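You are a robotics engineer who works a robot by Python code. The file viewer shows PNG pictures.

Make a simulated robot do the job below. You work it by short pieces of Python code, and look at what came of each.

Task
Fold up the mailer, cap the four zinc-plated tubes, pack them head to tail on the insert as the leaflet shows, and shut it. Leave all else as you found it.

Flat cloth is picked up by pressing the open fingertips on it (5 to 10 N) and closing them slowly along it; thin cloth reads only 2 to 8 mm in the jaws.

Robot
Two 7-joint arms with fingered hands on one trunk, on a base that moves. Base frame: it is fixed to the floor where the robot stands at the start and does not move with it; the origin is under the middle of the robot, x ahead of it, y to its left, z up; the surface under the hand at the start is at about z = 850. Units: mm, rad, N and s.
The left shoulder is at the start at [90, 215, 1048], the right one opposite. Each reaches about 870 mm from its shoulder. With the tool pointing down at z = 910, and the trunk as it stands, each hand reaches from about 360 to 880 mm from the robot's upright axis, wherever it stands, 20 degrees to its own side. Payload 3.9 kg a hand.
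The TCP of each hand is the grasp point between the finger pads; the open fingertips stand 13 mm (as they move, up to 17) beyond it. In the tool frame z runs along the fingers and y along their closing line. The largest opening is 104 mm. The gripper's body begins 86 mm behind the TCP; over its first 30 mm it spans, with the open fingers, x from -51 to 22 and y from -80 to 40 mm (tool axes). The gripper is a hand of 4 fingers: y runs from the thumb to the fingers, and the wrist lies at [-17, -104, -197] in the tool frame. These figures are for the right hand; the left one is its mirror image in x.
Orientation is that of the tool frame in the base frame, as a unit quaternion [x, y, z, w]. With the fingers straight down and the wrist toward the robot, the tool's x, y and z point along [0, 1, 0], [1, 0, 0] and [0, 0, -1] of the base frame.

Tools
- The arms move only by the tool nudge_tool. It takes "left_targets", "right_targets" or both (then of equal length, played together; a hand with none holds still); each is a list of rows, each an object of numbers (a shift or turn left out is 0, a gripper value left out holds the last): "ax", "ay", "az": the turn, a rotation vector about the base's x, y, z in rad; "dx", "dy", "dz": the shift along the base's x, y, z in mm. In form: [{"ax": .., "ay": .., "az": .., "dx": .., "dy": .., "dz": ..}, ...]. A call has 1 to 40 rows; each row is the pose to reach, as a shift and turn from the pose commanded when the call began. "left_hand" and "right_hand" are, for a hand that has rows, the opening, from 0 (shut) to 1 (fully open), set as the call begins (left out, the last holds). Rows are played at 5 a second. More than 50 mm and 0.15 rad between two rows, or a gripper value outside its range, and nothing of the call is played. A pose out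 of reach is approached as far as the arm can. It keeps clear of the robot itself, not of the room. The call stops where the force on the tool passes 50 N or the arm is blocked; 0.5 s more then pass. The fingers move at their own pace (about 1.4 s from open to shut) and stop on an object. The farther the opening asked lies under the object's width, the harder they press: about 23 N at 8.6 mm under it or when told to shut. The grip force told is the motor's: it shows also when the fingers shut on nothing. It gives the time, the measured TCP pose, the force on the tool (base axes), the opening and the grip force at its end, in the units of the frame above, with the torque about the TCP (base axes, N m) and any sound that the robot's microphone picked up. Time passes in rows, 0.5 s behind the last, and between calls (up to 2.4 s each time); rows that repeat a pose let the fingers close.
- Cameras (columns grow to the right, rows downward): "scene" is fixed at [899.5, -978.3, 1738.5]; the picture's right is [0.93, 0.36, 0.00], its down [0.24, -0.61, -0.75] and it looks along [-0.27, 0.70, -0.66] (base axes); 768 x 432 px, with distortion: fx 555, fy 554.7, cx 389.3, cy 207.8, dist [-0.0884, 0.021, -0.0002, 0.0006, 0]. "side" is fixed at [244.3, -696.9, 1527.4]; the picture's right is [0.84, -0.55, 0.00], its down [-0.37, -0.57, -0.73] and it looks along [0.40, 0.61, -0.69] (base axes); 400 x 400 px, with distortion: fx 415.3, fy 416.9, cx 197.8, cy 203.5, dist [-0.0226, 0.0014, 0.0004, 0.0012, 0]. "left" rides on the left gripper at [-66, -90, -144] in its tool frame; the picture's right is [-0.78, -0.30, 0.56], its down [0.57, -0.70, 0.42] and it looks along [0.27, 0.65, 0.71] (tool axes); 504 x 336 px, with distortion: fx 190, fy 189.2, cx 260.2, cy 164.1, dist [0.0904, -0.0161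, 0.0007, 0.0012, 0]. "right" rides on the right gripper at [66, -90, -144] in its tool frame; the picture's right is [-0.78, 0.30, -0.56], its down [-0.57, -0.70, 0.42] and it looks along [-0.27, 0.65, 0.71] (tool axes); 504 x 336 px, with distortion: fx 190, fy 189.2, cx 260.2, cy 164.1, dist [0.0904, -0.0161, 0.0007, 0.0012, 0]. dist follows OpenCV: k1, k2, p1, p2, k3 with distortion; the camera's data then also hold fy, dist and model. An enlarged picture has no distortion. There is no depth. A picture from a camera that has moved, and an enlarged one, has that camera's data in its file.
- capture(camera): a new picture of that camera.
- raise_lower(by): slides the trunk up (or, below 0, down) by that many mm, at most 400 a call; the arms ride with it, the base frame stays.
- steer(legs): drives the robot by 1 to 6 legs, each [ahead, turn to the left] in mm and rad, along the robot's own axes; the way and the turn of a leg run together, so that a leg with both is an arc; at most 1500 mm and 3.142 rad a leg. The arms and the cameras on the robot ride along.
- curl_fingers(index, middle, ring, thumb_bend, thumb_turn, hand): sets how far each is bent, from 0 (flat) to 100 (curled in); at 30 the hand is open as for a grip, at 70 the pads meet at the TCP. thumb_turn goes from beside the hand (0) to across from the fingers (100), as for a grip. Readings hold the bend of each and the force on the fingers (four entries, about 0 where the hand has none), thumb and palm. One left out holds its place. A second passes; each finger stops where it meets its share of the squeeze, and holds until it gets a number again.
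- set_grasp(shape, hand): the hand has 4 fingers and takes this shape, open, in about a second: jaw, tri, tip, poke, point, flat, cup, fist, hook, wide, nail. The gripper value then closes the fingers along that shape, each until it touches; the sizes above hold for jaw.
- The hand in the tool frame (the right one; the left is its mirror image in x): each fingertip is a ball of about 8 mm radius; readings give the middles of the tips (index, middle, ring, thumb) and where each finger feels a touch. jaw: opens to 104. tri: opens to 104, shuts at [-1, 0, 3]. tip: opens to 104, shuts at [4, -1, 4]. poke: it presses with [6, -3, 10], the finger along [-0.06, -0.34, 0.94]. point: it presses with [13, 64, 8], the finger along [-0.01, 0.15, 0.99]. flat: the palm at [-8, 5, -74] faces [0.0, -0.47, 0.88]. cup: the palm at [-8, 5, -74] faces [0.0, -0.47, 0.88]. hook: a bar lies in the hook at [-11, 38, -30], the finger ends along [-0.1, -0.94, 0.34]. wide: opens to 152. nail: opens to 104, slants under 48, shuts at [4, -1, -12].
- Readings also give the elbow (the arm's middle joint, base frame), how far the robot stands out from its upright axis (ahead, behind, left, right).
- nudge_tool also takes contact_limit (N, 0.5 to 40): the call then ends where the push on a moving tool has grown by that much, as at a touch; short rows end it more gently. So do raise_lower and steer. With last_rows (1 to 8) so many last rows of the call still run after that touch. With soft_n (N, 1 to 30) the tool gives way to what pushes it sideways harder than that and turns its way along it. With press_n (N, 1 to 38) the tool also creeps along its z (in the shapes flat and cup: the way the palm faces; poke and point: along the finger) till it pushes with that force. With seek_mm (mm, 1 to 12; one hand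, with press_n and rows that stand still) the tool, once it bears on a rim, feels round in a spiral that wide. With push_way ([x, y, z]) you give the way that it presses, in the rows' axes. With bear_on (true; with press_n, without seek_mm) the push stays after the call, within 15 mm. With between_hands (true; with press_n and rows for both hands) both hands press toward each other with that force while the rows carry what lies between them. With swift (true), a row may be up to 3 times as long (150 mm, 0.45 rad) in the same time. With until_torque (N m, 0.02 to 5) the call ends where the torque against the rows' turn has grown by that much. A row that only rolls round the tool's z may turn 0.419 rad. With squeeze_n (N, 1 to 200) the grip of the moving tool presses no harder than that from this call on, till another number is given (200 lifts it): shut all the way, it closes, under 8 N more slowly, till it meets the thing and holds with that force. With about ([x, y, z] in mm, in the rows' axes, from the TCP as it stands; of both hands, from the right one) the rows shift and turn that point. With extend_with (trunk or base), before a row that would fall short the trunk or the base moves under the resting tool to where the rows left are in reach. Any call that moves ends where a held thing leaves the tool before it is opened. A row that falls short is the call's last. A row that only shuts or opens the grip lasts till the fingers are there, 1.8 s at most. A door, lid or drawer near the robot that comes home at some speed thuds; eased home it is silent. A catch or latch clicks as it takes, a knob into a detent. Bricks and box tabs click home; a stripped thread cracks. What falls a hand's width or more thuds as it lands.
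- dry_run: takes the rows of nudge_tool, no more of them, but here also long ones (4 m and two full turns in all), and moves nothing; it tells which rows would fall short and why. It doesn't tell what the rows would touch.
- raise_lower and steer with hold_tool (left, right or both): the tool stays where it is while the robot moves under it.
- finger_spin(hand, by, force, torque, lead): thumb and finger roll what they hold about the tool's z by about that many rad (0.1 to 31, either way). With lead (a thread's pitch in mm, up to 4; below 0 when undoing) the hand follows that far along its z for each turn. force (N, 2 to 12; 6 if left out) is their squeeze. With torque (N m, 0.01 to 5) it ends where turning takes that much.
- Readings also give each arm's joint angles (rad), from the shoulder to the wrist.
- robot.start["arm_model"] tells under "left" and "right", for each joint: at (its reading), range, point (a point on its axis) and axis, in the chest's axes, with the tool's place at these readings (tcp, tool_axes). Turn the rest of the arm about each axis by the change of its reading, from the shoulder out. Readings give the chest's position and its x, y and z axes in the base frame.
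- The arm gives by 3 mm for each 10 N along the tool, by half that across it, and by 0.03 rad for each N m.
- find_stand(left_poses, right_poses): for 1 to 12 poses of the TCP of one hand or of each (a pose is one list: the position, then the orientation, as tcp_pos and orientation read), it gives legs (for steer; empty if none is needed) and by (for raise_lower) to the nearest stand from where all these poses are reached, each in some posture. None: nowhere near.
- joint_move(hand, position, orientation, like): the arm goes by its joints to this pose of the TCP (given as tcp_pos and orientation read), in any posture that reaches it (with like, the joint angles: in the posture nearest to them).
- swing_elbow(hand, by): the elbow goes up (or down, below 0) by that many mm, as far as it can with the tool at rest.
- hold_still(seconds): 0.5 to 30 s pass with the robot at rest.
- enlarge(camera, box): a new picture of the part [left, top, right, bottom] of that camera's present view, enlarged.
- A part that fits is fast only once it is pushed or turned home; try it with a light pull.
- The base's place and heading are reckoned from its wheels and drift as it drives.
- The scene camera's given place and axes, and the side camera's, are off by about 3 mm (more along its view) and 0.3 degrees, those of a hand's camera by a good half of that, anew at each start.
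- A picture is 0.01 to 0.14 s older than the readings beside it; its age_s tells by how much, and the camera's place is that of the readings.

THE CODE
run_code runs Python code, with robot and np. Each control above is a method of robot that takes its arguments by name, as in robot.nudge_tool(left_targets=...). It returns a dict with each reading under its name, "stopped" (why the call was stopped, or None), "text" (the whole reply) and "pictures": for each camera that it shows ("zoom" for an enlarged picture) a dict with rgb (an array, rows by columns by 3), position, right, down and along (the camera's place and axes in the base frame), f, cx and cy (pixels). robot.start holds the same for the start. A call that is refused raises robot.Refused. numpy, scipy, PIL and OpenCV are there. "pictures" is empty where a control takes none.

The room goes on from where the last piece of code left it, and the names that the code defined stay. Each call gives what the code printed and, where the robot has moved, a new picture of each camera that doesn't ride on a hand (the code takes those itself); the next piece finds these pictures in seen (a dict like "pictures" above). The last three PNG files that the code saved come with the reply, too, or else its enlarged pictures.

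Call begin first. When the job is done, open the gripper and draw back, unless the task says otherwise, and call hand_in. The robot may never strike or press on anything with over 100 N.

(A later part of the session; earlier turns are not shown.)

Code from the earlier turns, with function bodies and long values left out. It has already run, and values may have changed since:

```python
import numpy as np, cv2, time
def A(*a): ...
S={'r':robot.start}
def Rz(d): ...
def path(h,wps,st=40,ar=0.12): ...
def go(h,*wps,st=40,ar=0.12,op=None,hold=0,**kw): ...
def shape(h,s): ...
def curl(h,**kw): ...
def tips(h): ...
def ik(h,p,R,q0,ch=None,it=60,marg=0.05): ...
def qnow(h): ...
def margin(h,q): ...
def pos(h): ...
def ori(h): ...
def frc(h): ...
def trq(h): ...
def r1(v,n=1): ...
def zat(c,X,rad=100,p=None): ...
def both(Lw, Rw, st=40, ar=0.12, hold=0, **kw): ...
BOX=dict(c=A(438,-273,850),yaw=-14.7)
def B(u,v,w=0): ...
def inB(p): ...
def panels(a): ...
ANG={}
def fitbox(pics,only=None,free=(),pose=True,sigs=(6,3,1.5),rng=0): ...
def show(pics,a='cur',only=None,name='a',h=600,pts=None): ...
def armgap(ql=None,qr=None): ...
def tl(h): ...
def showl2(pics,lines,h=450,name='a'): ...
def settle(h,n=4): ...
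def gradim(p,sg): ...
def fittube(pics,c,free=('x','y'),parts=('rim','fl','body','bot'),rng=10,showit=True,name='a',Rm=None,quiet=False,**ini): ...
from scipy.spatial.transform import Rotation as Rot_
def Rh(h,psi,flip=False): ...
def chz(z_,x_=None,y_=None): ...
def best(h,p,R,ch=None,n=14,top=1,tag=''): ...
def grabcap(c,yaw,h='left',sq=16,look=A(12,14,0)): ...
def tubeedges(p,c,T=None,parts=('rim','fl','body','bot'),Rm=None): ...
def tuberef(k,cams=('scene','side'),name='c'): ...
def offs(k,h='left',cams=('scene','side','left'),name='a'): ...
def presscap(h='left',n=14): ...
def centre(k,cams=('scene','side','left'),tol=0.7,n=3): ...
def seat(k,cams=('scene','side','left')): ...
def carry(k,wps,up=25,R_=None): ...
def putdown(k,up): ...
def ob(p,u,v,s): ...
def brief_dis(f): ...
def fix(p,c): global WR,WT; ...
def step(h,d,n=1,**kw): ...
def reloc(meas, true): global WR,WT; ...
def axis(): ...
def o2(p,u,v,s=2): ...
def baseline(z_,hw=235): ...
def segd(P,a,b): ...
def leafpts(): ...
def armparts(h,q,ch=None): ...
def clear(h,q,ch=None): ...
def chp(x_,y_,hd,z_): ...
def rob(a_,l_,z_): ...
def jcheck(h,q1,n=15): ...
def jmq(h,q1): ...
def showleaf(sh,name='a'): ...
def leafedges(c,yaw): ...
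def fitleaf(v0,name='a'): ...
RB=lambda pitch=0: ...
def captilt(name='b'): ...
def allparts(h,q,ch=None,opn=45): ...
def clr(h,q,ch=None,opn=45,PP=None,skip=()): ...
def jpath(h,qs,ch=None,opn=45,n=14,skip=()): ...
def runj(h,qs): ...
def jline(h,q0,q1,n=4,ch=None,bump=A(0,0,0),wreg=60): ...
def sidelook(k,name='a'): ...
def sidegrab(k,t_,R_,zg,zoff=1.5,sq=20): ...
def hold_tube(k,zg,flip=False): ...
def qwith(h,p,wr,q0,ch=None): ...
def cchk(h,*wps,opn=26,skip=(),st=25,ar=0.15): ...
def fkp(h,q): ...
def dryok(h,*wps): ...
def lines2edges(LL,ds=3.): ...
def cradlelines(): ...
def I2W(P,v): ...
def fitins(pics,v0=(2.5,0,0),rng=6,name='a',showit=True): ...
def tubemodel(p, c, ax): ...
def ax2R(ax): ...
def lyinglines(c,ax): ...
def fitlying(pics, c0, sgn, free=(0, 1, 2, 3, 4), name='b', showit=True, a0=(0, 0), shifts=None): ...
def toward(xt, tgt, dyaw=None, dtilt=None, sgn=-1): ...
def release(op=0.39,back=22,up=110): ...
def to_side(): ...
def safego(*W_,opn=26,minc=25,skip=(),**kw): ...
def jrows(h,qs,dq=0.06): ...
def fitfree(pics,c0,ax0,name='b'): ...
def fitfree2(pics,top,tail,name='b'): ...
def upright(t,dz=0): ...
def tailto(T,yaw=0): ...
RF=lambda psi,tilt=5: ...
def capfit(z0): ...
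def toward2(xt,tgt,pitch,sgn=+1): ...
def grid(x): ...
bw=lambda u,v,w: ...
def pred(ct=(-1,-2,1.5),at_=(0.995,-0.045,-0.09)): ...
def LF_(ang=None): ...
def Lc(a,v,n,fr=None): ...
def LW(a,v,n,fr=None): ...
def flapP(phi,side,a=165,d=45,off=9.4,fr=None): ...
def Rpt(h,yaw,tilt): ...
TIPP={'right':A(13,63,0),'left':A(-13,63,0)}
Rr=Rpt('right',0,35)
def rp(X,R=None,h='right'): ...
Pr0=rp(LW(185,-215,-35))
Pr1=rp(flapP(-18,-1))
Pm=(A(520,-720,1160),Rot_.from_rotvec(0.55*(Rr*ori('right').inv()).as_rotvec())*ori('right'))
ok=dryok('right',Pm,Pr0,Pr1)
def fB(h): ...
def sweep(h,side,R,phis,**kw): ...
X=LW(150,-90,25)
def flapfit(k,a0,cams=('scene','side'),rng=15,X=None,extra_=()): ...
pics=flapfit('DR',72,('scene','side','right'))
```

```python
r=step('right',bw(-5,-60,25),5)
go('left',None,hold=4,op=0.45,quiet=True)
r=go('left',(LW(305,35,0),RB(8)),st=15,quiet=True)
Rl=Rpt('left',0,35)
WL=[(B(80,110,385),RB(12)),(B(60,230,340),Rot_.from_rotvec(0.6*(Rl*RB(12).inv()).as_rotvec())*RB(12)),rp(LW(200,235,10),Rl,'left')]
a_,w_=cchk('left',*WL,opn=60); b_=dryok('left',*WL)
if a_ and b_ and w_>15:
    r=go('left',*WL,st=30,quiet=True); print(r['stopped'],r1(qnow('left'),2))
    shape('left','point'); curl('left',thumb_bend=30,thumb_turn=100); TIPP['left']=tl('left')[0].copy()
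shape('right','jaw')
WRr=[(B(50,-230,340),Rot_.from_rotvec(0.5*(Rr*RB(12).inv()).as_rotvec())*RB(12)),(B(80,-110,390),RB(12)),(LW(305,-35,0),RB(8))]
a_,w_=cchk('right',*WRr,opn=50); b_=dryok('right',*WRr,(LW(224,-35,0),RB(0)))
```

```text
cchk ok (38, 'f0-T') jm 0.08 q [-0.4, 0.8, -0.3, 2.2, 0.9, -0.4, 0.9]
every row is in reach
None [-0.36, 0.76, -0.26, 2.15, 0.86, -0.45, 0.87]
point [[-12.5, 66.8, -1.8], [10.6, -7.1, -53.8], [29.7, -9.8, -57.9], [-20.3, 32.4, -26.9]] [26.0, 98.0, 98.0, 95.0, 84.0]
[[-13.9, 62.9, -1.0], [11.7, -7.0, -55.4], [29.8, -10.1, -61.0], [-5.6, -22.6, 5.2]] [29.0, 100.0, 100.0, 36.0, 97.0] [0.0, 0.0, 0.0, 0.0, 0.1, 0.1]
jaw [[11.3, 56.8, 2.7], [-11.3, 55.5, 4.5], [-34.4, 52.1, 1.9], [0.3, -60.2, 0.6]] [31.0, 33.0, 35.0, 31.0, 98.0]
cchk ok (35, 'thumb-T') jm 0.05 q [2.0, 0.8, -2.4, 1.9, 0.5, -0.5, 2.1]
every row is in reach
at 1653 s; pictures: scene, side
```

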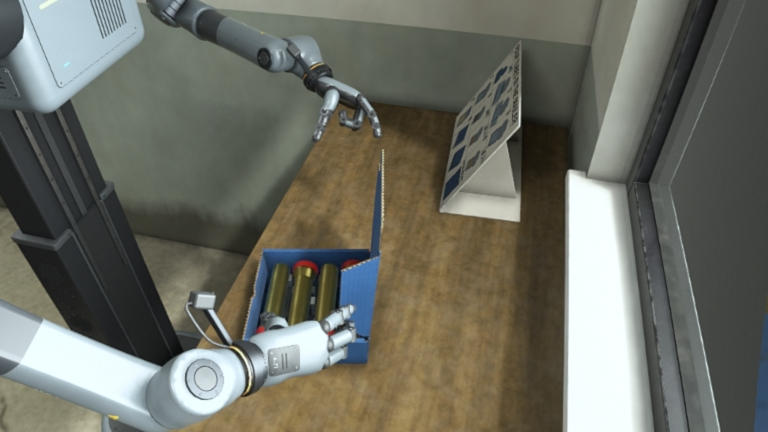

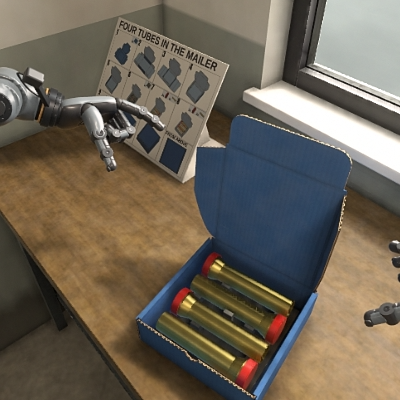

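```python
q0=qnow('right'); print(r1(q0,2))
pt,Rt=LW(305,-35,0),RB(8)
qt,ok=ik('right',pt,Rt,A(0.8,0.4,-0.9,1.5,0.0,-1.4,1.6)); print(ok,r1(qt,2),r1(margin('right',qt),2))
qs=[q0]
for s,p in ((0.35,B(30,-215,320)),(0.7,B(70,-130,390))):
    q=q0+(qt-q0)*s; o=fkp('right',q); q,ok=ik('right',p,o[1],q); qs.append(q); print(ok,r1(q,2),r1(inB(o[0])))
qs.append(qt); jpath('right',qs,opn=104)
```

```text
[0.61, 1.23, -1.32, 1.33, 0.01, 0.71, 2.14]
True [0.76, 0.72, -0.88, 1.9, 0.44, -1.23, 0.93] [1.91, 1.12, 1.69, 0.61, 2.42, 0.78, 2.07]
True [0.16, 1.44, -0.78, 1.86, 0.15, 0.19, 1.7] [159.5, -133.5, 285.1]
True [0.44, 1.37, -0.82, 2.23, 0.35, -0.62, 1.41] [193.3, -76.0, 330.3]
 seg ((78, 'f0-DR'), np.float64(0.0)) dev 5 zmin 1103 -> [0.2, 1.4, -0.8, 1.9, 0.1, 0.2, 1.7] m 0.65
 seg ((86, 'f0-T'), np.float64(0.85)) dev 16 zmin 1170 -> [0.4, 1.4, -0.8, 2.2, 0.4, -0.6, 1.4] m 0.28
 seg ((71, 'palm-T'), np.float64(0.77)) dev 25 zmin 1223 -> [0.8, 0.7, -0.9, 1.9, 0.4, -1.2, 0.9] m 0.61
at 1653 s; pictures: none, as the robot has not moved
```

```python
runj('right',qs); go('right',(pt,Rt),op=0.45,hold=2,quiet=True); settle('right')
pics=flapfit('lid',ANG['lid'],('scene','side','right'),rng=3,X=LW(230,-30,0),extra_=('T','DR','DL')) if 0 else None
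X=LW(240,-35,0); pics=[zat(c,X,130) for c in ('scene','side','right')]
fitbox(pics,only=('lid','T','DL'),free=('lid',),pose=False,rng=2,sigs=(3,1.5,1))
PN=panels(ANG); showl2(pics,[np.array([B(*p) for p in np.vstack([PN[k_],PN[k_][:1]])]) for k_ in ('lid','T','DR','DL')],h=450,name='a')
r=go('right',(LW(275,-35,0),RB(2)),st=10,quiet=True)
r=go('right',(LW(224,-35,0),RB(0)),st=5,contact_limit=2.5,quiet=True); print(r['stopped'],fB('right')); settle('right')
if not r['stopped']:
    go('right',None,hold=7,op=0.0,squeeze_n=14,quiet=True)
    print(S['r']['right_opening'],S['r']['right_finger forces'],fB('right'),r1(trq('right'),3),r1(inB(pos('right'))),r1(qnow('right'),2))
Pl0=rp(LW(185,215,-30),Rl,'left'); Pl1=rp(flapP(-20,1),Rl,'left')
cchk('left',Pl0,opn=104); print(dryok('left',Pl0,Pl1,*[rp(flapP(p,1),Rl,'left') for p in (0,40,80,110)]))
```

```text
q [0.76, 0.72, -0.88, 1.91, 0.45, -1.23, 0.93] [610.0, -458.4, 1225.2] F [-0.8, -0.3, -0.2]
box [453.7, -461.4] 14.32 {'lid': -2.6} score 0.899
None [0.3, 0.3, 0.4]
0.1 [8.3, 2.0, 3.1, 0.1, 13.3, 0.0] [0.6, 1.1, 0.1] [0.051, 0.004, 0.06] [137.2, -35.6, 293.6] [0.71, 0.67, -0.94, 1.79, 0.48, -1.2, 0.9]
cchk ok (70, 'f0-DL') jm 0.43 q [-0.2, 0.7, -0.3, 2.0, 0.8, -0.4, 0.9]
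every row is in reach
True
at 1670 s; pictures: scene, side, a.png
```

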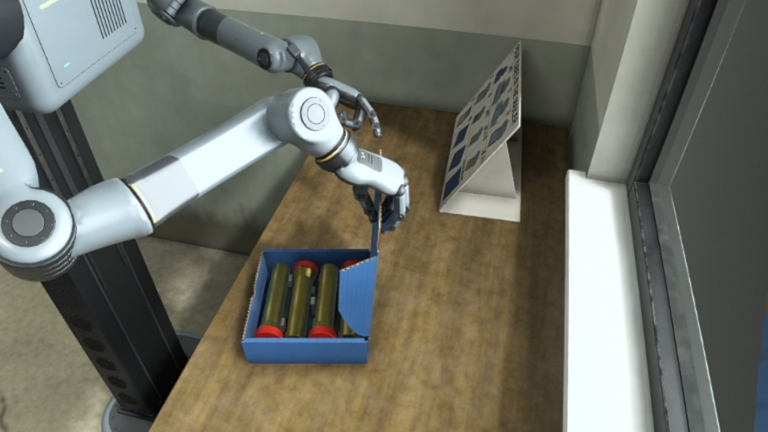

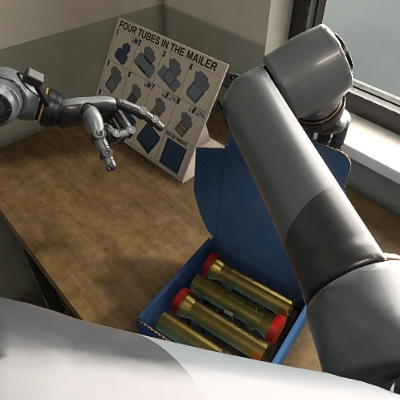

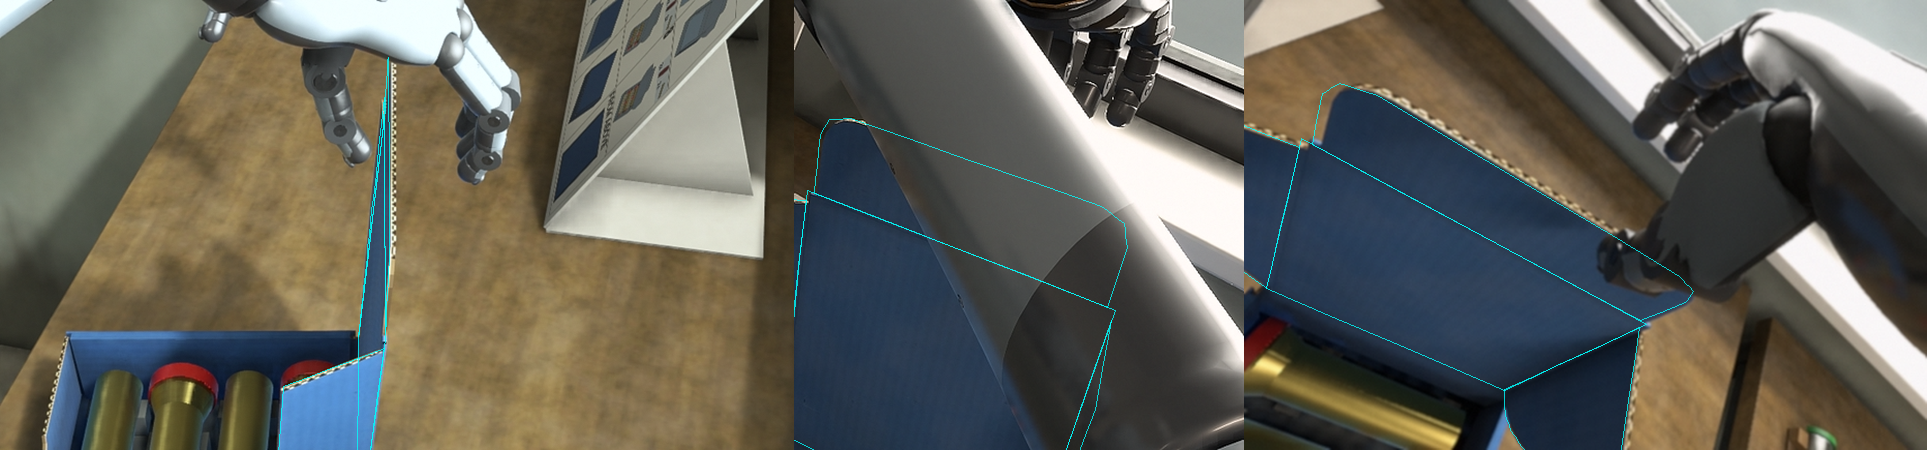

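```python
r=go('left',Pl0,st=20,quiet=True); TIPP['left']=tl('left')[0].copy()
r=go('left',rp(flapP(-20,1),Rl,'left'),st=6,contact_limit=2,quiet=True); print(r['stopped'])
X=flapP(0,1); showl2([zat('scene',X,120),zat('side',X,120),zat('left',X,120)],[np.array([flapP(p,1) for p in range(-20,125,10)])],name='b')
if not r['stopped']:
    for ph in ([-10,0,10,20],[30,40,50],[60,70,80],[90,98,107]):
        r=sweep('left',1,Rl,ph)
        if r['stopped']: break
    settle('left')
    r=sweep('left',1,Rl,[95,85,75,65,55]); settle('left')
def flapfit(k,a0,cams=('scene','side'),rng=15,X=None,extra_=(),name='a'):
    ANG[k]=a0; X=LW(150,(-90 if k=='DR' else 90),25) if X is None else X
    pics=[zat(c,X,130) for c in cams]
    fitbox(pics,only=(k,),free=(k,),pose=False,rng=rng,sigs=(3,1.5,1))
    PN=panels(ANG); showl2(pics,[np.array([B(*p) for p in np.vstack([PN[k_],PN[k_][:1]])]) for k_ in (k,'lid')+tuple(extra_)],h=450,name=name); return pics
pics=flapfit('DL',76,('scene','side','left'))
```

```text
None
20 None F [2.1, 0.5, -0.3] [2.5, 0.0, 0.0, 0.1, 0.0] other [-2.8, 0.2, 1.3]
50 None F [2.9, 2.1, -2.2] [4.1, 0.1, 0.0, 0.1, 0.1] other [-2.3, -1.2, 0.6]
80 None F [1.5, 4.0, -1.2] [3.9, 0.1, 0.0, 0.1, 0.0] other [-1.1, -1.8, 1.7]
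107 None F [0.3, 3.9, 0.5] [4.0, 0.1, 0.1, 0.0, 0.0] other [-0.5, -2.3, 0.5]
55 None F [0.8, -0.2, 0.3] [0.0, 0.1, 0.0, 0.0, 0.0] other [-0.6, -1.3, -0.2]
box [453.7, -461.4] 14.32 {'DL': 67.7} score 1.453
at 1684 s; pictures: scene, side, b.png, a.png
```

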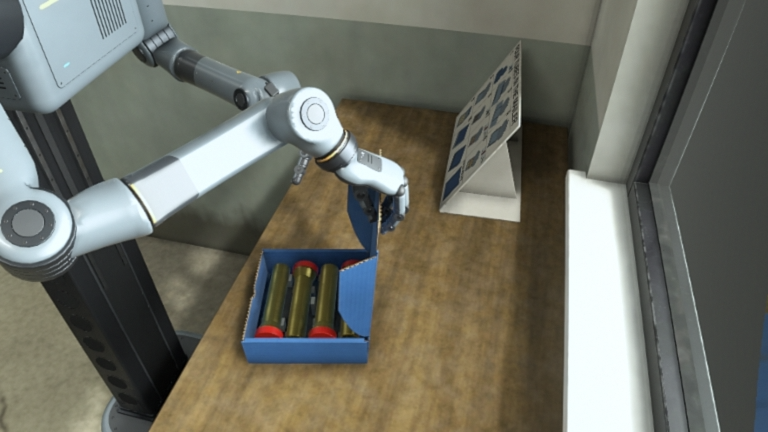

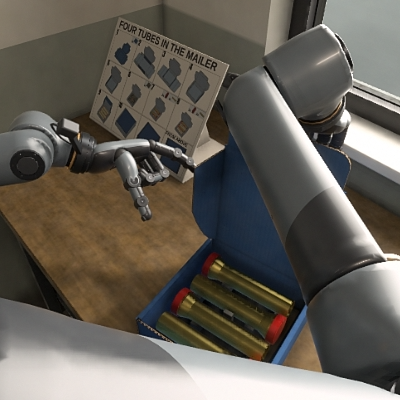

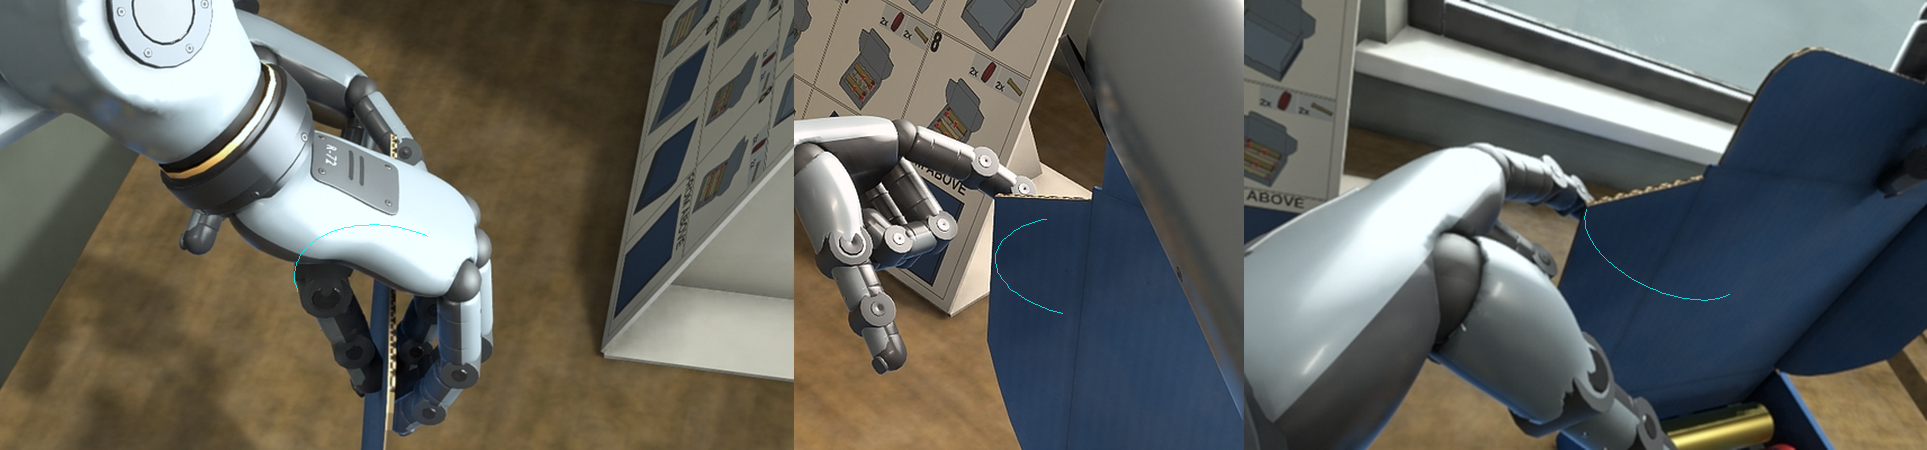

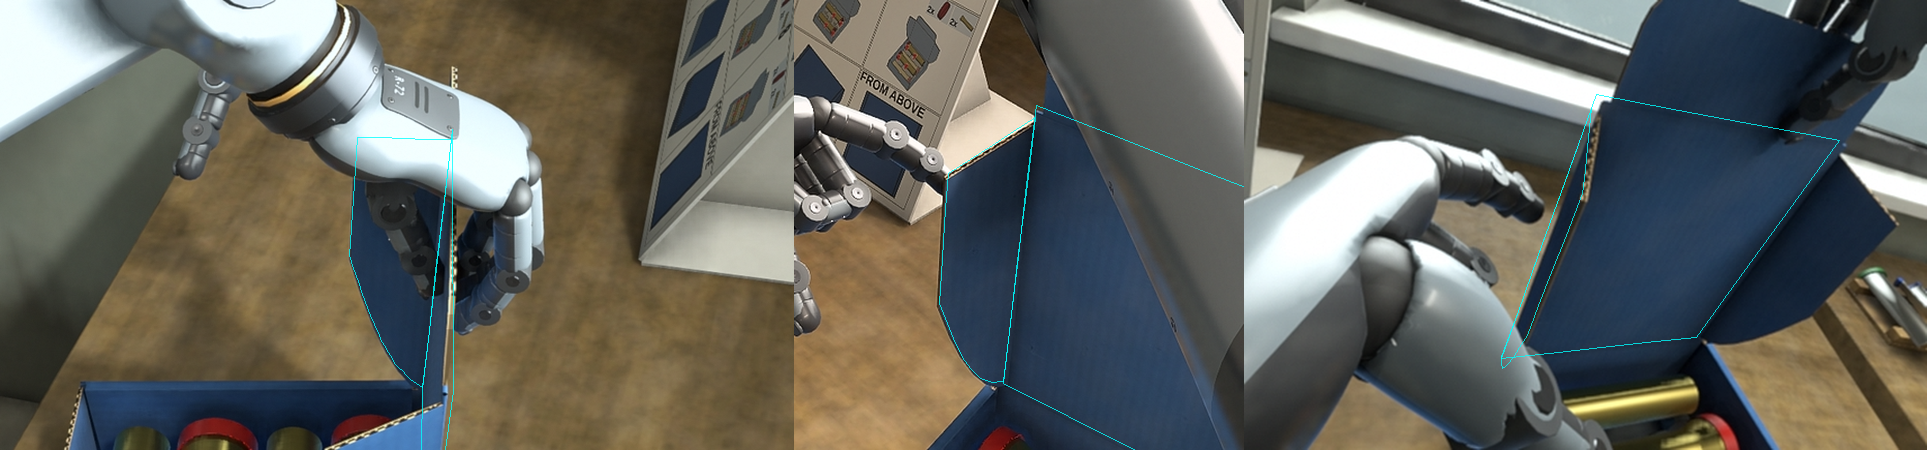

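```python
r=sweep('left',1,Rl,[65,75,85,95,105,115]); settle('left')
r=sweep('left',1,Rl,[100,85,70,55]); r=step('left',bw(0,40,15),4); settle('left')
B0=dict(c=BOX['c'].copy(),yaw=BOX['yaw'])
pics=[zat('scene',B(30,0,90),230),zat('side',B(30,0,90),230),zat('left',B(70,20,130),200)]
for sel in (pics[:2],pics[2:]):
    BOX.update(c=B0['c'].copy(),yaw=B0['yaw']); fitbox(sel,only=('SL','IL','SR','IR','F','lid','B'),rng=4,sigs=(3,1.5))
BOX.update(c=B0['c'].copy(),yaw=B0['yaw'])
pics=flapfit('DL',76,('scene','side'),extra_=('IL','IR','DR','SL','SR'))
```

```text
115 None F [0.5, 3.8, -0.4] [3.4, 0.0, 0.0, 0.0, 0.1] other [-0.7, -2.5, 0.2]
55 None F [-0.2, 0.2, 0.2] [0.0, 0.0, 0.0, 0.1, 0.1] other [0.5, -1.0, 0.2]
box [454.4, -458.0] 14.0 {} score 1.089
box [455.7, -467.5] 14.89 {} score 0.382
box [453.7, -461.4] 14.32 {'DL': 75.8} score 1.048
at 1693 s; pictures: scene, side, a.png
```

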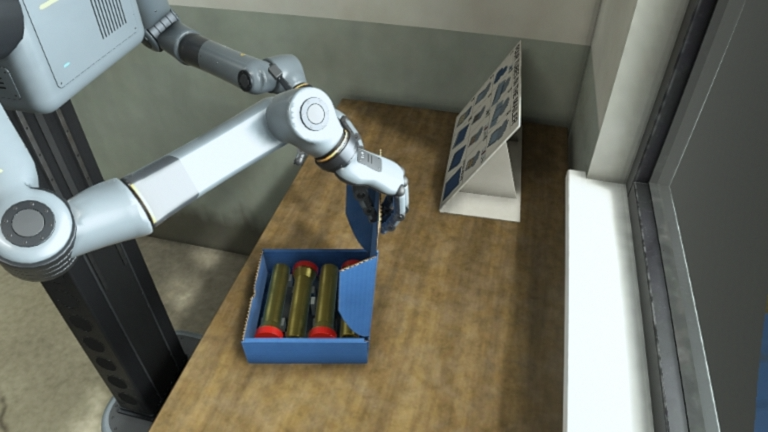

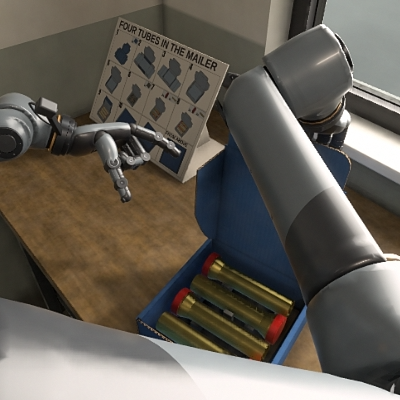

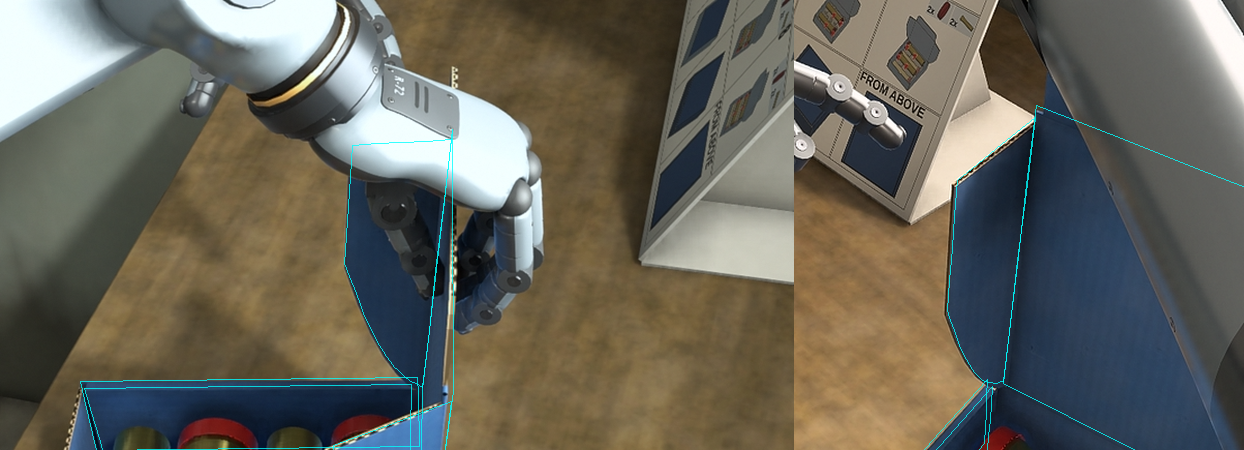

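```python
go('right',None,hold=3,op=0.2,quiet=True)
FR0=LF_()
def tuckpose(psi,lead,s=42,v=-35,fr=None):
    H,e,nn=fr or FR0; t=e*np.cos(np.radians(psi))+nn*np.sin(np.radians(psi)); back=np.degrees(np.arctan2(e[0],e[2]))
    R=RB(psi-back+lead); return B(*(H+214.5*e+A(0,v,0)+s*t))-3.5*R.apply([0,0,1]),R
r=go('right',tuckpose(3,0),st=8,quiet=True); settle('right')
go('right',None,hold=7,op=0.0,squeeze_n=25,quiet=True); print(S['r']['right_opening'],S['r']['right_finger forces'],fB('right'))
PS=[(10,6),(20,10),(32,10),(45,8),(60,3),(75,-4),(90,-10),(102,-14)]
WT_=[tuckpose(*p) for p in PS]
q=qnow('right')
for p,R in path('right',WT_,6,0.07):
    q,ok=ik('right',p,R,q); print(ok,r1(q,2),end=';')
print(); cchk('right',*WT_,opn=5,skip=('T','lid')); print(dryok('right',*WT_)); print(armgap(None,q))
```

```text
0.2 [14.0, 5.1, 3.7, 0.1, 22.9, 0.0] [0.0, 0.9, 0.3]
True [0.74, 0.7, -0.91, 1.86, 0.51, -1.25, 0.9];True [0.71, 0.72, -0.92, 1.89, 0.44, -1.21, 0.93];True [0.67, 0.73, -0.92, 1.91, 0.37, -1.18, 0.96];True [0.64, 0.74, -0.92, 1.93, 0.29, -1.14, 0.99];True [0.6, 0.75, -0.93, 1.95, 0.2, -1.09, 1.02];True [0.55, 0.75, -0.93, 1.97, 0.1, -1.04, 1.06];True [0.51, 0.76, -0.93, 1.97, -0.0, -0.99, 1.1];True [0.46, 0.75, -0.93, 1.97, -0.11, -0.95, 1.14];True [0.41, 0.75, -0.92, 1.97, -0.24, -0.89, 1.19];True [0.35, 0.73, -0.9, 1.95, -0.38, -0.82, 1.25];True [0.29, 0.71, -0.88, 1.93, -0.53, -0.76, 1.32];True [0.23, 0.69, -0.85, 1.9, -0.68, -0.7, 1.4];True [0.18, 0.66, -0.82, 1.86, -0.85, -0.63, 1.5];True [0.12, 0.62, -0.77, 1.82, -1.03, -0.57, 1.62];True [0.08, 0.59, -0.73, 1.78, -1.23, -0.52, 1.78];True [0.07, 0.59, -0.71, 1.74, -1.43, -0.51, 1.96];True [0.07, 0.61, -0.72, 1.7, -1.59, -0.54, 2.13];True [0.1, 0.63, -0.76, 1.66, -1.74, -0.62, 2.3];True [0.12, 0.64, -0.8, 1.6, -1.84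, -0.71, 2.42];True [0.14, 0.64, -0.82, 1.55, -1.91, -0.78, 2.5];True [0.16, 0.63, -0.85, 1.5, -1.96, -0.85, 2.56];True [0.18, 0.61, -0.86, 1.45, -2.02, -0.92, 2.61];True [0.2, 0.58, -0.89, 1.36, -2.08, -1.01, 2.68];True [0.23, 0.55, -0.9, 1.27, -2.13, -1.11, 2.74];
cchk ok (34, 'f2-DR') jm 0.25 q [0.2, 0.5, -0.9, 1.3, -2.2, -1.1, 2.7]
every row is in reach
True
Traceback (most recent call last):
  File "code273", line 13, in <module>
    print(); cchk('right',*WT_,opn=5,skip=('T','lid')); print(dryok('right',*WT_)); print(armgap(None,q))
                                                                                          ~~~~~~^^^^^^^^
TypeError: segd() takes 3 positional arguments but 4 were given
at 1700 s; pictures: scene, side
```

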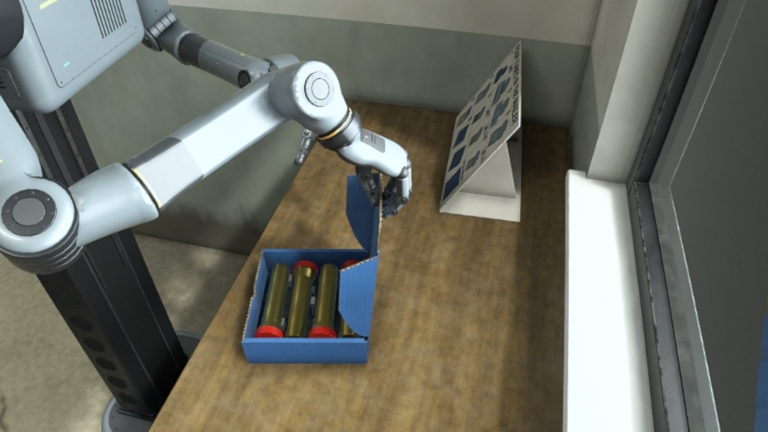

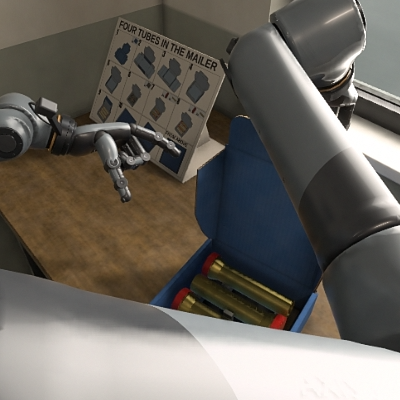

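```python
def tuckfit(a0,cams=('scene','left'),name='a',free=('T','lid'),rng=8):
    ANG['T']=a0; X=LW(200,0,25); pics=[zat(c,X,150) for c in cams]
    fitbox(pics,only=('T','lid','DR','DL'),free=free,pose=False,rng=rng,sigs=(3,1.5))
    PN=panels(ANG); showl2(pics,[np.array([B(*p) for p in np.vstack([PN[k_],PN[k_][:1]])]) for k_ in ('T','lid','DR','DL')],h=450,name=name); return pics
for p in PS[:4]:
    r=go('right',tuckpose(*p),st=4,ar=0.06,quiet=True); print(p,r['stopped'],fB('right'),S['r']['right_finger forces'],S['r']['right_opening'])
    if r['stopped'] or np.linalg.norm(frc('right'))>20: break
pics=tuckfit(45)
```

```text
(10, 6) None [-0.2, 1.4, 0.1] [13.1, 5.5, 4.8, 0.0, 23.8, 0.0] 0.2
(20, 10) None [0.4, 0.2, 0.2] [14.2, 5.8, 6.2, 0.0, 26.9, 0.0] 0.2
(32, 10) None [-1.1, 0.4, 3.0] [15.8, 6.1, 6.4, 0.0, 28.3, 0.0] 0.2
(45, 8) None [0.7, -0.8, 6.3] [15.4, 6.1, 6.6, 0.1, 25.8, 0.0] 0.2
box [453.7, -461.4] 14.32 {'T': 32.7, 'lid': -1.1} score 1.221
at 1705 s; pictures: scene, side, a.png
```

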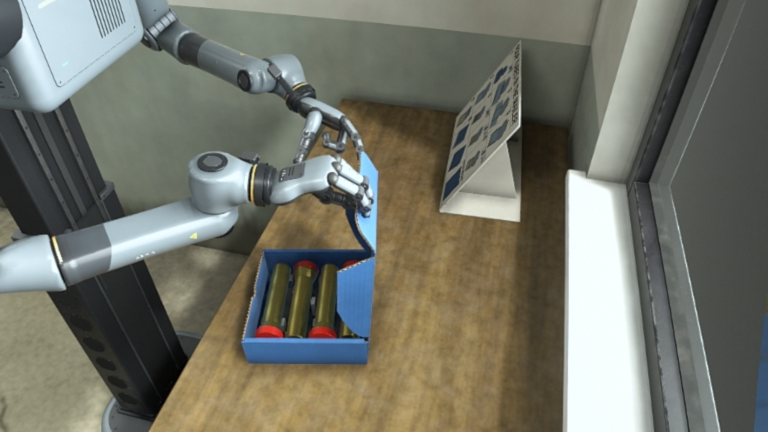

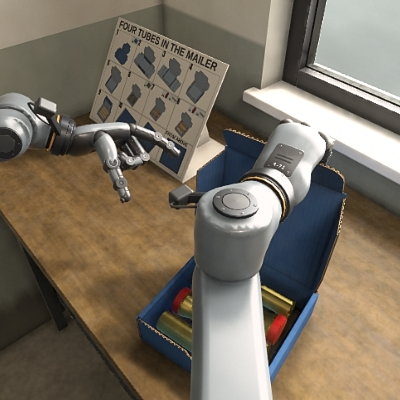

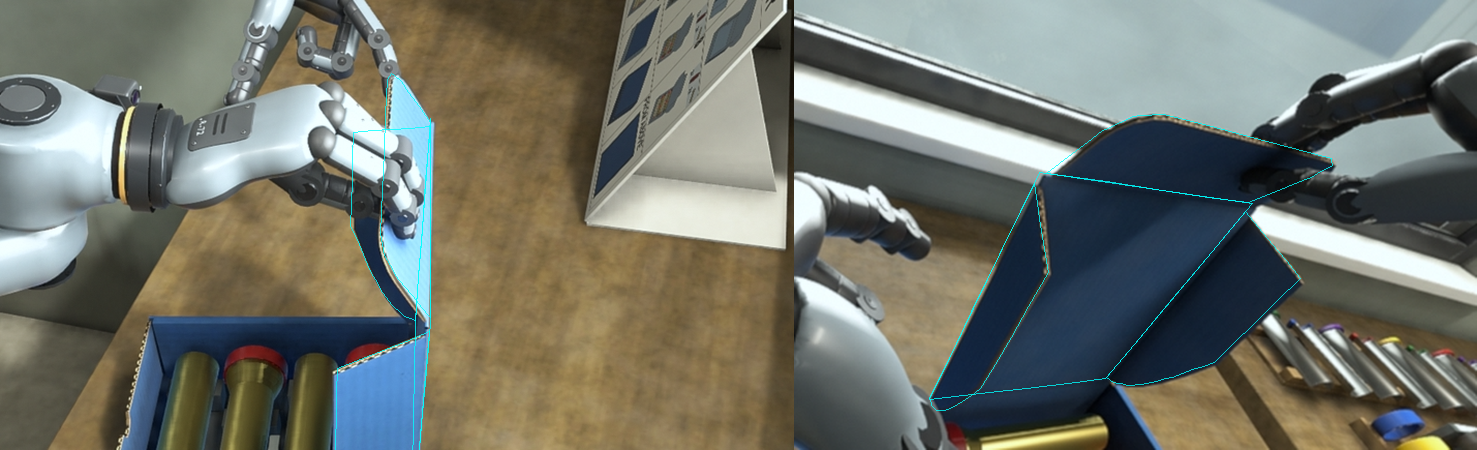

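```python
for p in [(60,3),(75,-4),(90,-11),(102,-18)]:
    r=go('right',tuckpose(*p),st=4,ar=0.06,quiet=True); print(p,r['stopped'],fB('right'),S['r']['right_finger forces'],S['r']['right_opening'])
    if r['stopped'] or np.linalg.norm(frc('right'))>20: break
settle('right'); print(r1(qnow('right'),2))
pics=tuckfit(95)
```

```text
(60, 3) None [-0.1, 0.0, 9.0] [14.1, 6.3, 7.0, 0.0, 22.3, 0.0] 0.2
(75, -4) None [-0.4, -0.5, 5.8] [14.6, 6.0, 6.1, 0.1, 21.6, 0.0] 0.2
(90, -11) None [-0.6, 1.7, 6.4] [14.7, 5.4, 6.0, 0.0, 20.2, 0.0] 0.2
(102, -18) None [-0.3, 0.3, 6.2] [16.0, 5.7, 5.8, 0.0, 20.4, 0.0] 0.2
[0.22, 0.59, -0.92, 1.35, -2.05, -1.03, 2.68]
box [453.7, -461.4] 14.32 {'T': 97.0, 'lid': -2.5} score 1.304
at 1710 s; pictures: scene, side, a.png
```

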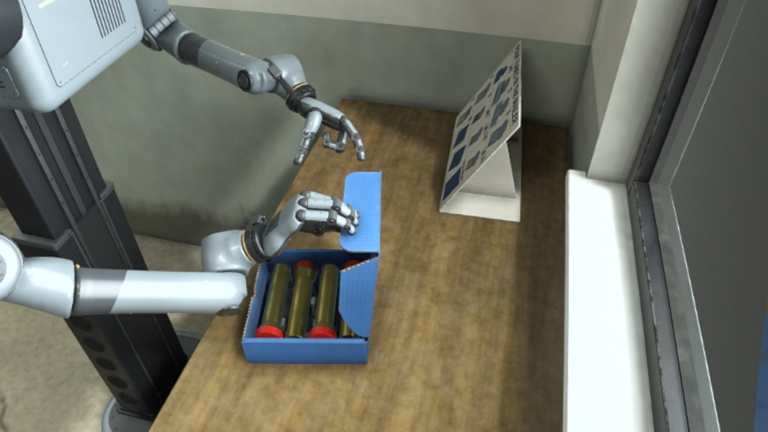

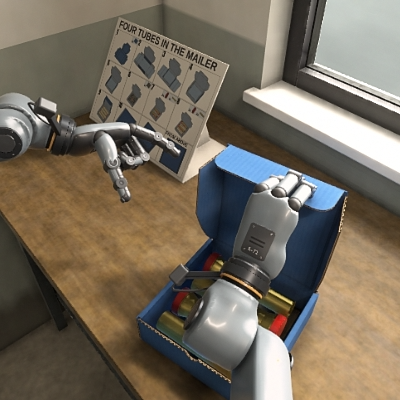

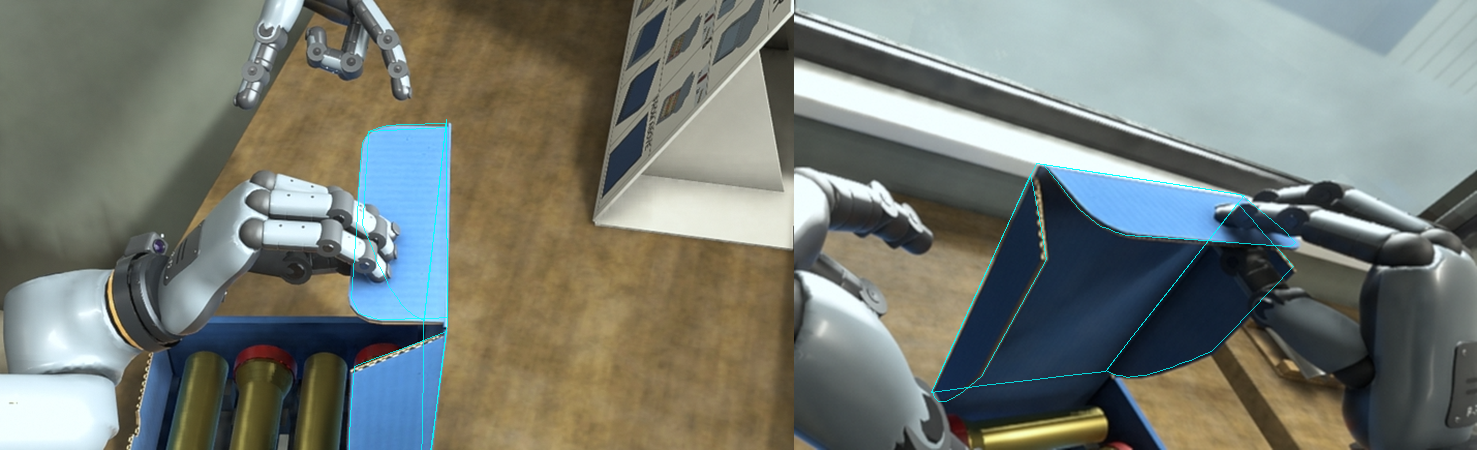

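```python
r=go('right',tuckpose(108,-24),st=4,ar=0.06,quiet=True); print(fB('right'))
for p in [(92,-20),(78,-12)]:
    r=go('right',tuckpose(*p),st=4,ar=0.06,quiet=True); print(p,r['stopped'],fB('right'),S['r']['right_finger forces'])
go('right',None,hold=3,op=0.35,quiet=True); print(S['r']['right_finger forces'])
r=step('right',-55*ori('right').apply([0,0,1]),6); settle('right')
pics=tuckfit(72,('scene','side','left'))
```

```text
[-0.5, 0.7, 8.6]
(92, -20) None [0.1, 0.6, 5.2] [16.3, 5.7, 5.1, 0.0, 22.5, 0.0]
(78, -12) None [0.9, -0.1, 2.8] [15.0, 5.0, 4.8, 0.0, 22.5, 0.1]
[0.1, 0.1, 0.0, 0.0, 0.0, 0.0]
box [453.7, -461.4] 14.32 {'T': 71.1, 'lid': -2.9} score 1.774
at 1717 s; pictures: scene, side, a.png
```

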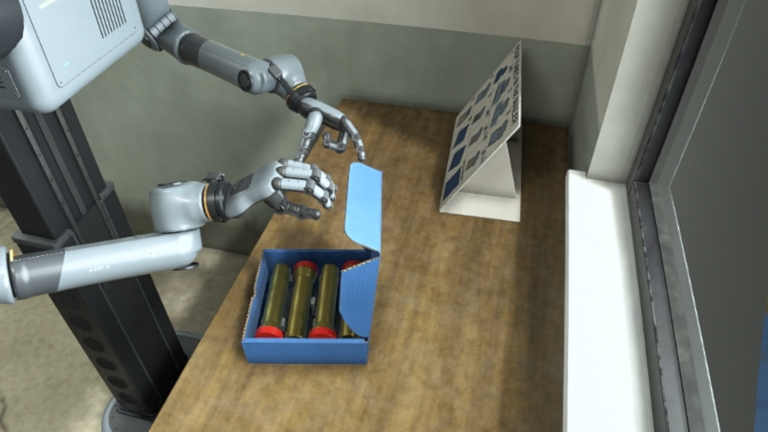

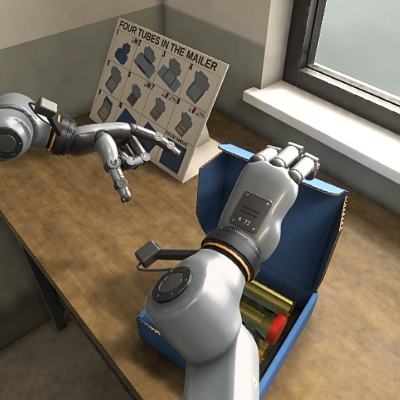

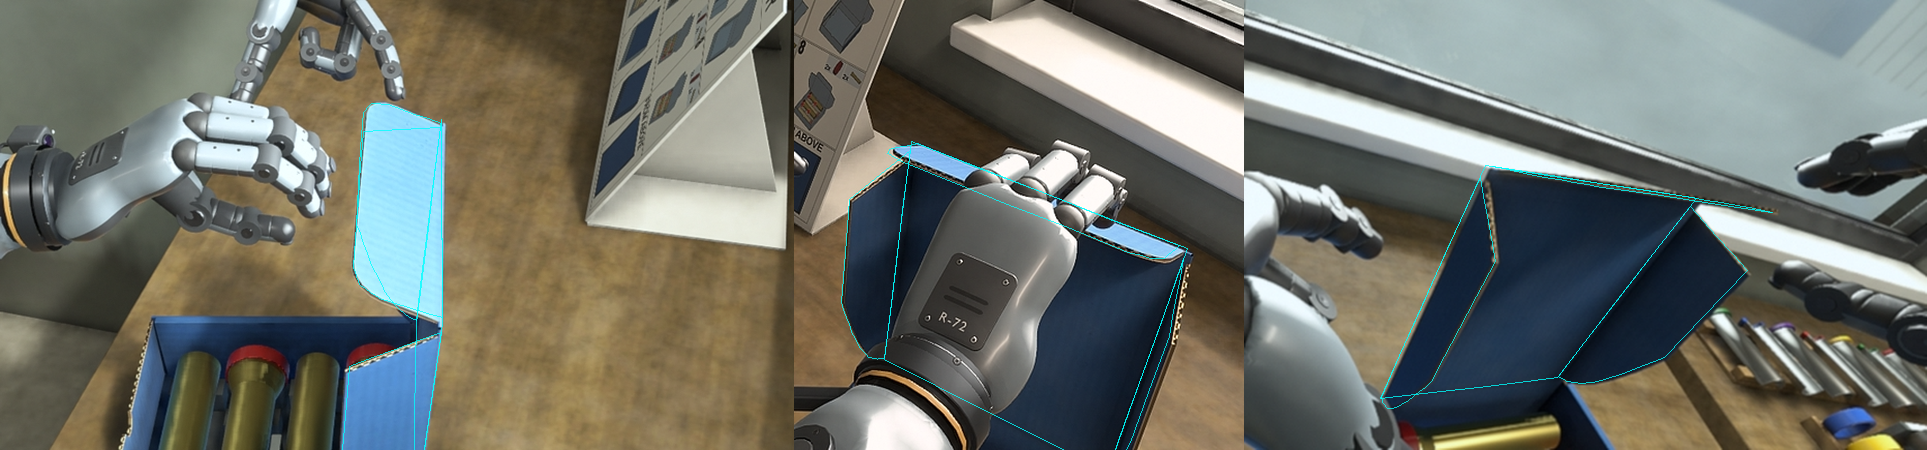

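```python
def FRat(th,uh=113.0):
    t=np.radians(th); e=A(-np.cos(t),0,np.sin(t)); return A(uh,0,70),e,A(-e[2],0,e[0])
th0=180-ANG['B']-ANG['lid']; print(th0)
shape('right','point'); curl('right',thumb_bend=30,thumb_turn=100)
q0=qnow('right'); print(r1(q0,2)); 
pt,Rt=rp(LW(175,-175,45),Rr)
qt,ok=ik('right',pt,Rt,A(0.6,1.0,-1.3,1.5,0.1,0.55,2.0)); print(ok,r1(qt,2))
qs=[q0]
for s,p in ((0.35,B(-15,-110,330)),(0.7,B(-10,-185,290))):
    q=q0+(qt-q0)*s; o=fkp('right',q); q,ok=ik('right',p,o[1],q); qs.append(q); print(ok,r1(q,2),r1(inB(o[0])))
qs.append(qt); jpath('right',qs,opn=110)
for h,side,q in (('right',-1,qt),('left',1,qnow('left'))):
  for yw in (0,15):
    q_=q.copy(); mm=9
    for th in np.linspace(th0,30,12):
        R_=Rpt(h,yw*(th0-th)/(th0-30),35); p,R_=rp(flapP(100,side,fr=FRat(th)),R_,h); q_,ok=ik(h,p,R_,q_); mm=min(mm,margin(h,q_).min() if ok else -1)
    print(h,yw,round(mm,2),r1(q_,2),r1(p+R_.apply([side*17,-104,-197])))
```

```text
96.23337480116317
point [[13.0, 64.9, -1.5], [-10.8, -7.5, -53.8], [-29.7, -10.2, -54.8], [19.7, 33.6, -27.3]] [28.0, 98.0, 96.0, 100.0, 84.0]
[[12.9, 63.0, -0.8], [-11.2, -6.9, -55.4], [-30.1, -10.2, -61.2], [0.4, -50.6, 4.4]] [29.0, 100.0, 99.0, 37.0, 98.0] [0.0, 0.1, 0.0, 0.0, 0.0, 0.0]
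[-0.05, 0.72, -0.74, 1.87, -1.66, -0.63, 2.17]
True [0.59, 1.24, -1.35, 1.41, 0.08, 0.65, 2.06]
True [-0.02, 1.42, -0.64, 2.11, -0.93, -0.1, 2.32] [32.8, -28.3, 195.3]
True [0.41, 1.48, -1.05, 1.73, -0.34, 0.47, 2.18] [7.5, -87.9, 169.1]
 seg ((59, 'f1-T'), np.float64(1.0)) dev 21 zmin 1163 -> [-0.0, 1.4, -0.6, 2.1, -0.9, -0.1, 2.3] m 0.4
 seg ((16, 'f0-T'), np.float64(0.38)) dev 22 zmin 1134 -> [0.4, 1.5, -1.1, 1.7, -0.3, 0.5, 2.2] m 0.79
 seg ((48, 'f0-DR'), np.float64(0.23)) dev 2 zmin 1088 -> [0.6, 1.2, -1.3, 1.4, 0.1, 0.6, 2.1] m 0.94
right 0 0.82 [0.12, 1.09, -1.18, 1.48, 0.13, 0.55, 1.62] [310.9, -789.8, 1051.0]
right 15 0.9 [0.38, 1.06, -1.42, 1.24, 0.0, 0.83, 1.73] [370.4, -812.8, 1051.0]
left 0 0.39 [-0.63, 0.28, -0.65, 1.84, 0.26, -0.09, 0.77] [171.3, -241.9, 1051.6]
left 15 0.39 [-0.35, 0.66, -0.82, 1.88, 0.63, -0.07, 0.71] [212.4, -193.2, 1051.6]
at 1720 s; pictures: scene, side
```

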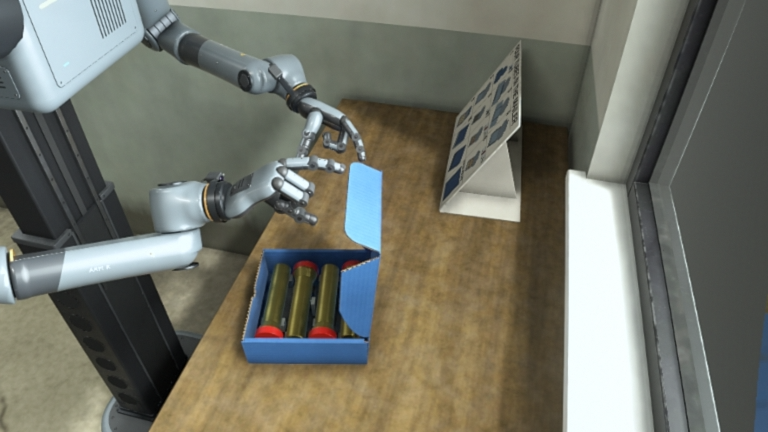

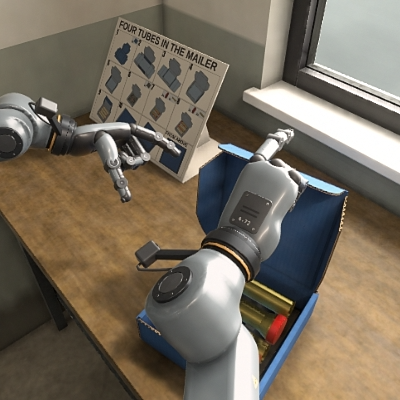

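```python
qs=[q0]
for s,p in ((0.3,B(-20,-125,335)),(0.65,B(-30,-215,295))):
    q=q0+(qt-q0)*s; o=fkp('right',q); q,ok=ik('right',p,o[1],q); qs.append(q); print(ok,r1(q,2))
qs.append(qt); print(jpath('right',qs,opn=110))
runj('right',qs); settle('right')
TIPP['right']=tl('right')[0].copy(); TIPP['left']=tl('left')[0].copy()
VO=-3.0
def fpose(h,phi,th,a=165,d=45):
    side=1 if h=='left' else -1; R_=Rpt(h,10*(th0-th)/(th0-30),35)
    return rp(flapP(phi,side,a=a,d=d,fr=FRat(th))+bw(0,VO,0),R_,h)
both([fpose('left',58,th0)],[fpose('right',58,th0)],st=15,quiet=True)
for ph in (70,80,90,100):
    r=both([fpose('left',ph,th0)],[fpose('right',ph,th0)],st=4,quiet=True)
    print(ph,r['stopped'],fB('left'),S['r']['left_finger forces'][0],fB('right'),S['r']['right_finger forces'][0],r1(inB(tips('left')[0])),r1(inB(tips('right')[0])))
```

```text
True [-0.22, 1.32, -0.43, 2.1, -1.07, -0.07, 2.32]
True [0.22, 1.53, -0.87, 1.74, -0.33, 0.5, 2.09]
 seg ((72, 'f0-T'), np.float64(0.62)) dev 27 zmin 1163 -> [-0.2, 1.3, -0.4, 2.1, -1.1, -0.1, 2.3] m 0.41
 seg ((29, 'f0-T'), np.float64(0.38)) dev 31 zmin 1134 -> [0.2, 1.5, -0.9, 1.7, -0.3, 0.5, 2.1] m 0.77
 seg ((60, 'f0-DR'), np.float64(1.0)) dev 5 zmin 1088 -> [0.6, 1.2, -1.3, 1.4, 0.1, 0.6, 2.1] m 0.94
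None
q [0.57, 1.23, -1.32, 1.4, 0.05, 0.65, 2.07] [521.6, -633.4, 1087.5] F [0.2, 0.2, -0.7]
70 None [-0.3, -0.8, 0.2] 0.1 [-0.0, -0.6, 0.4] 0.5 [92.8, 123.1, 236.4] [89.3, -127.9, 239.6]
80 None [0.3, 0.4, 0.0] 0.6 [0.2, -1.4, -1.0] 1.4 [87.4, 117.8, 239.3] [86.0, -121.8, 241.2]
90 None [0.4, 1.1, 0.5] 1.3 [-0.2, -1.3, -0.7] 2.0 [84.6, 110.3, 240.4] [85.3, -113.9, 241.0]
100 None [-0.1, 1.5, -1.3] 2.1 [0.0, -3.0, -1.1] 2.8 [83.9, 101.2, 241.0] [83.7, -106.0, 241.4]
at 1731 s; pictures: scene, side
```

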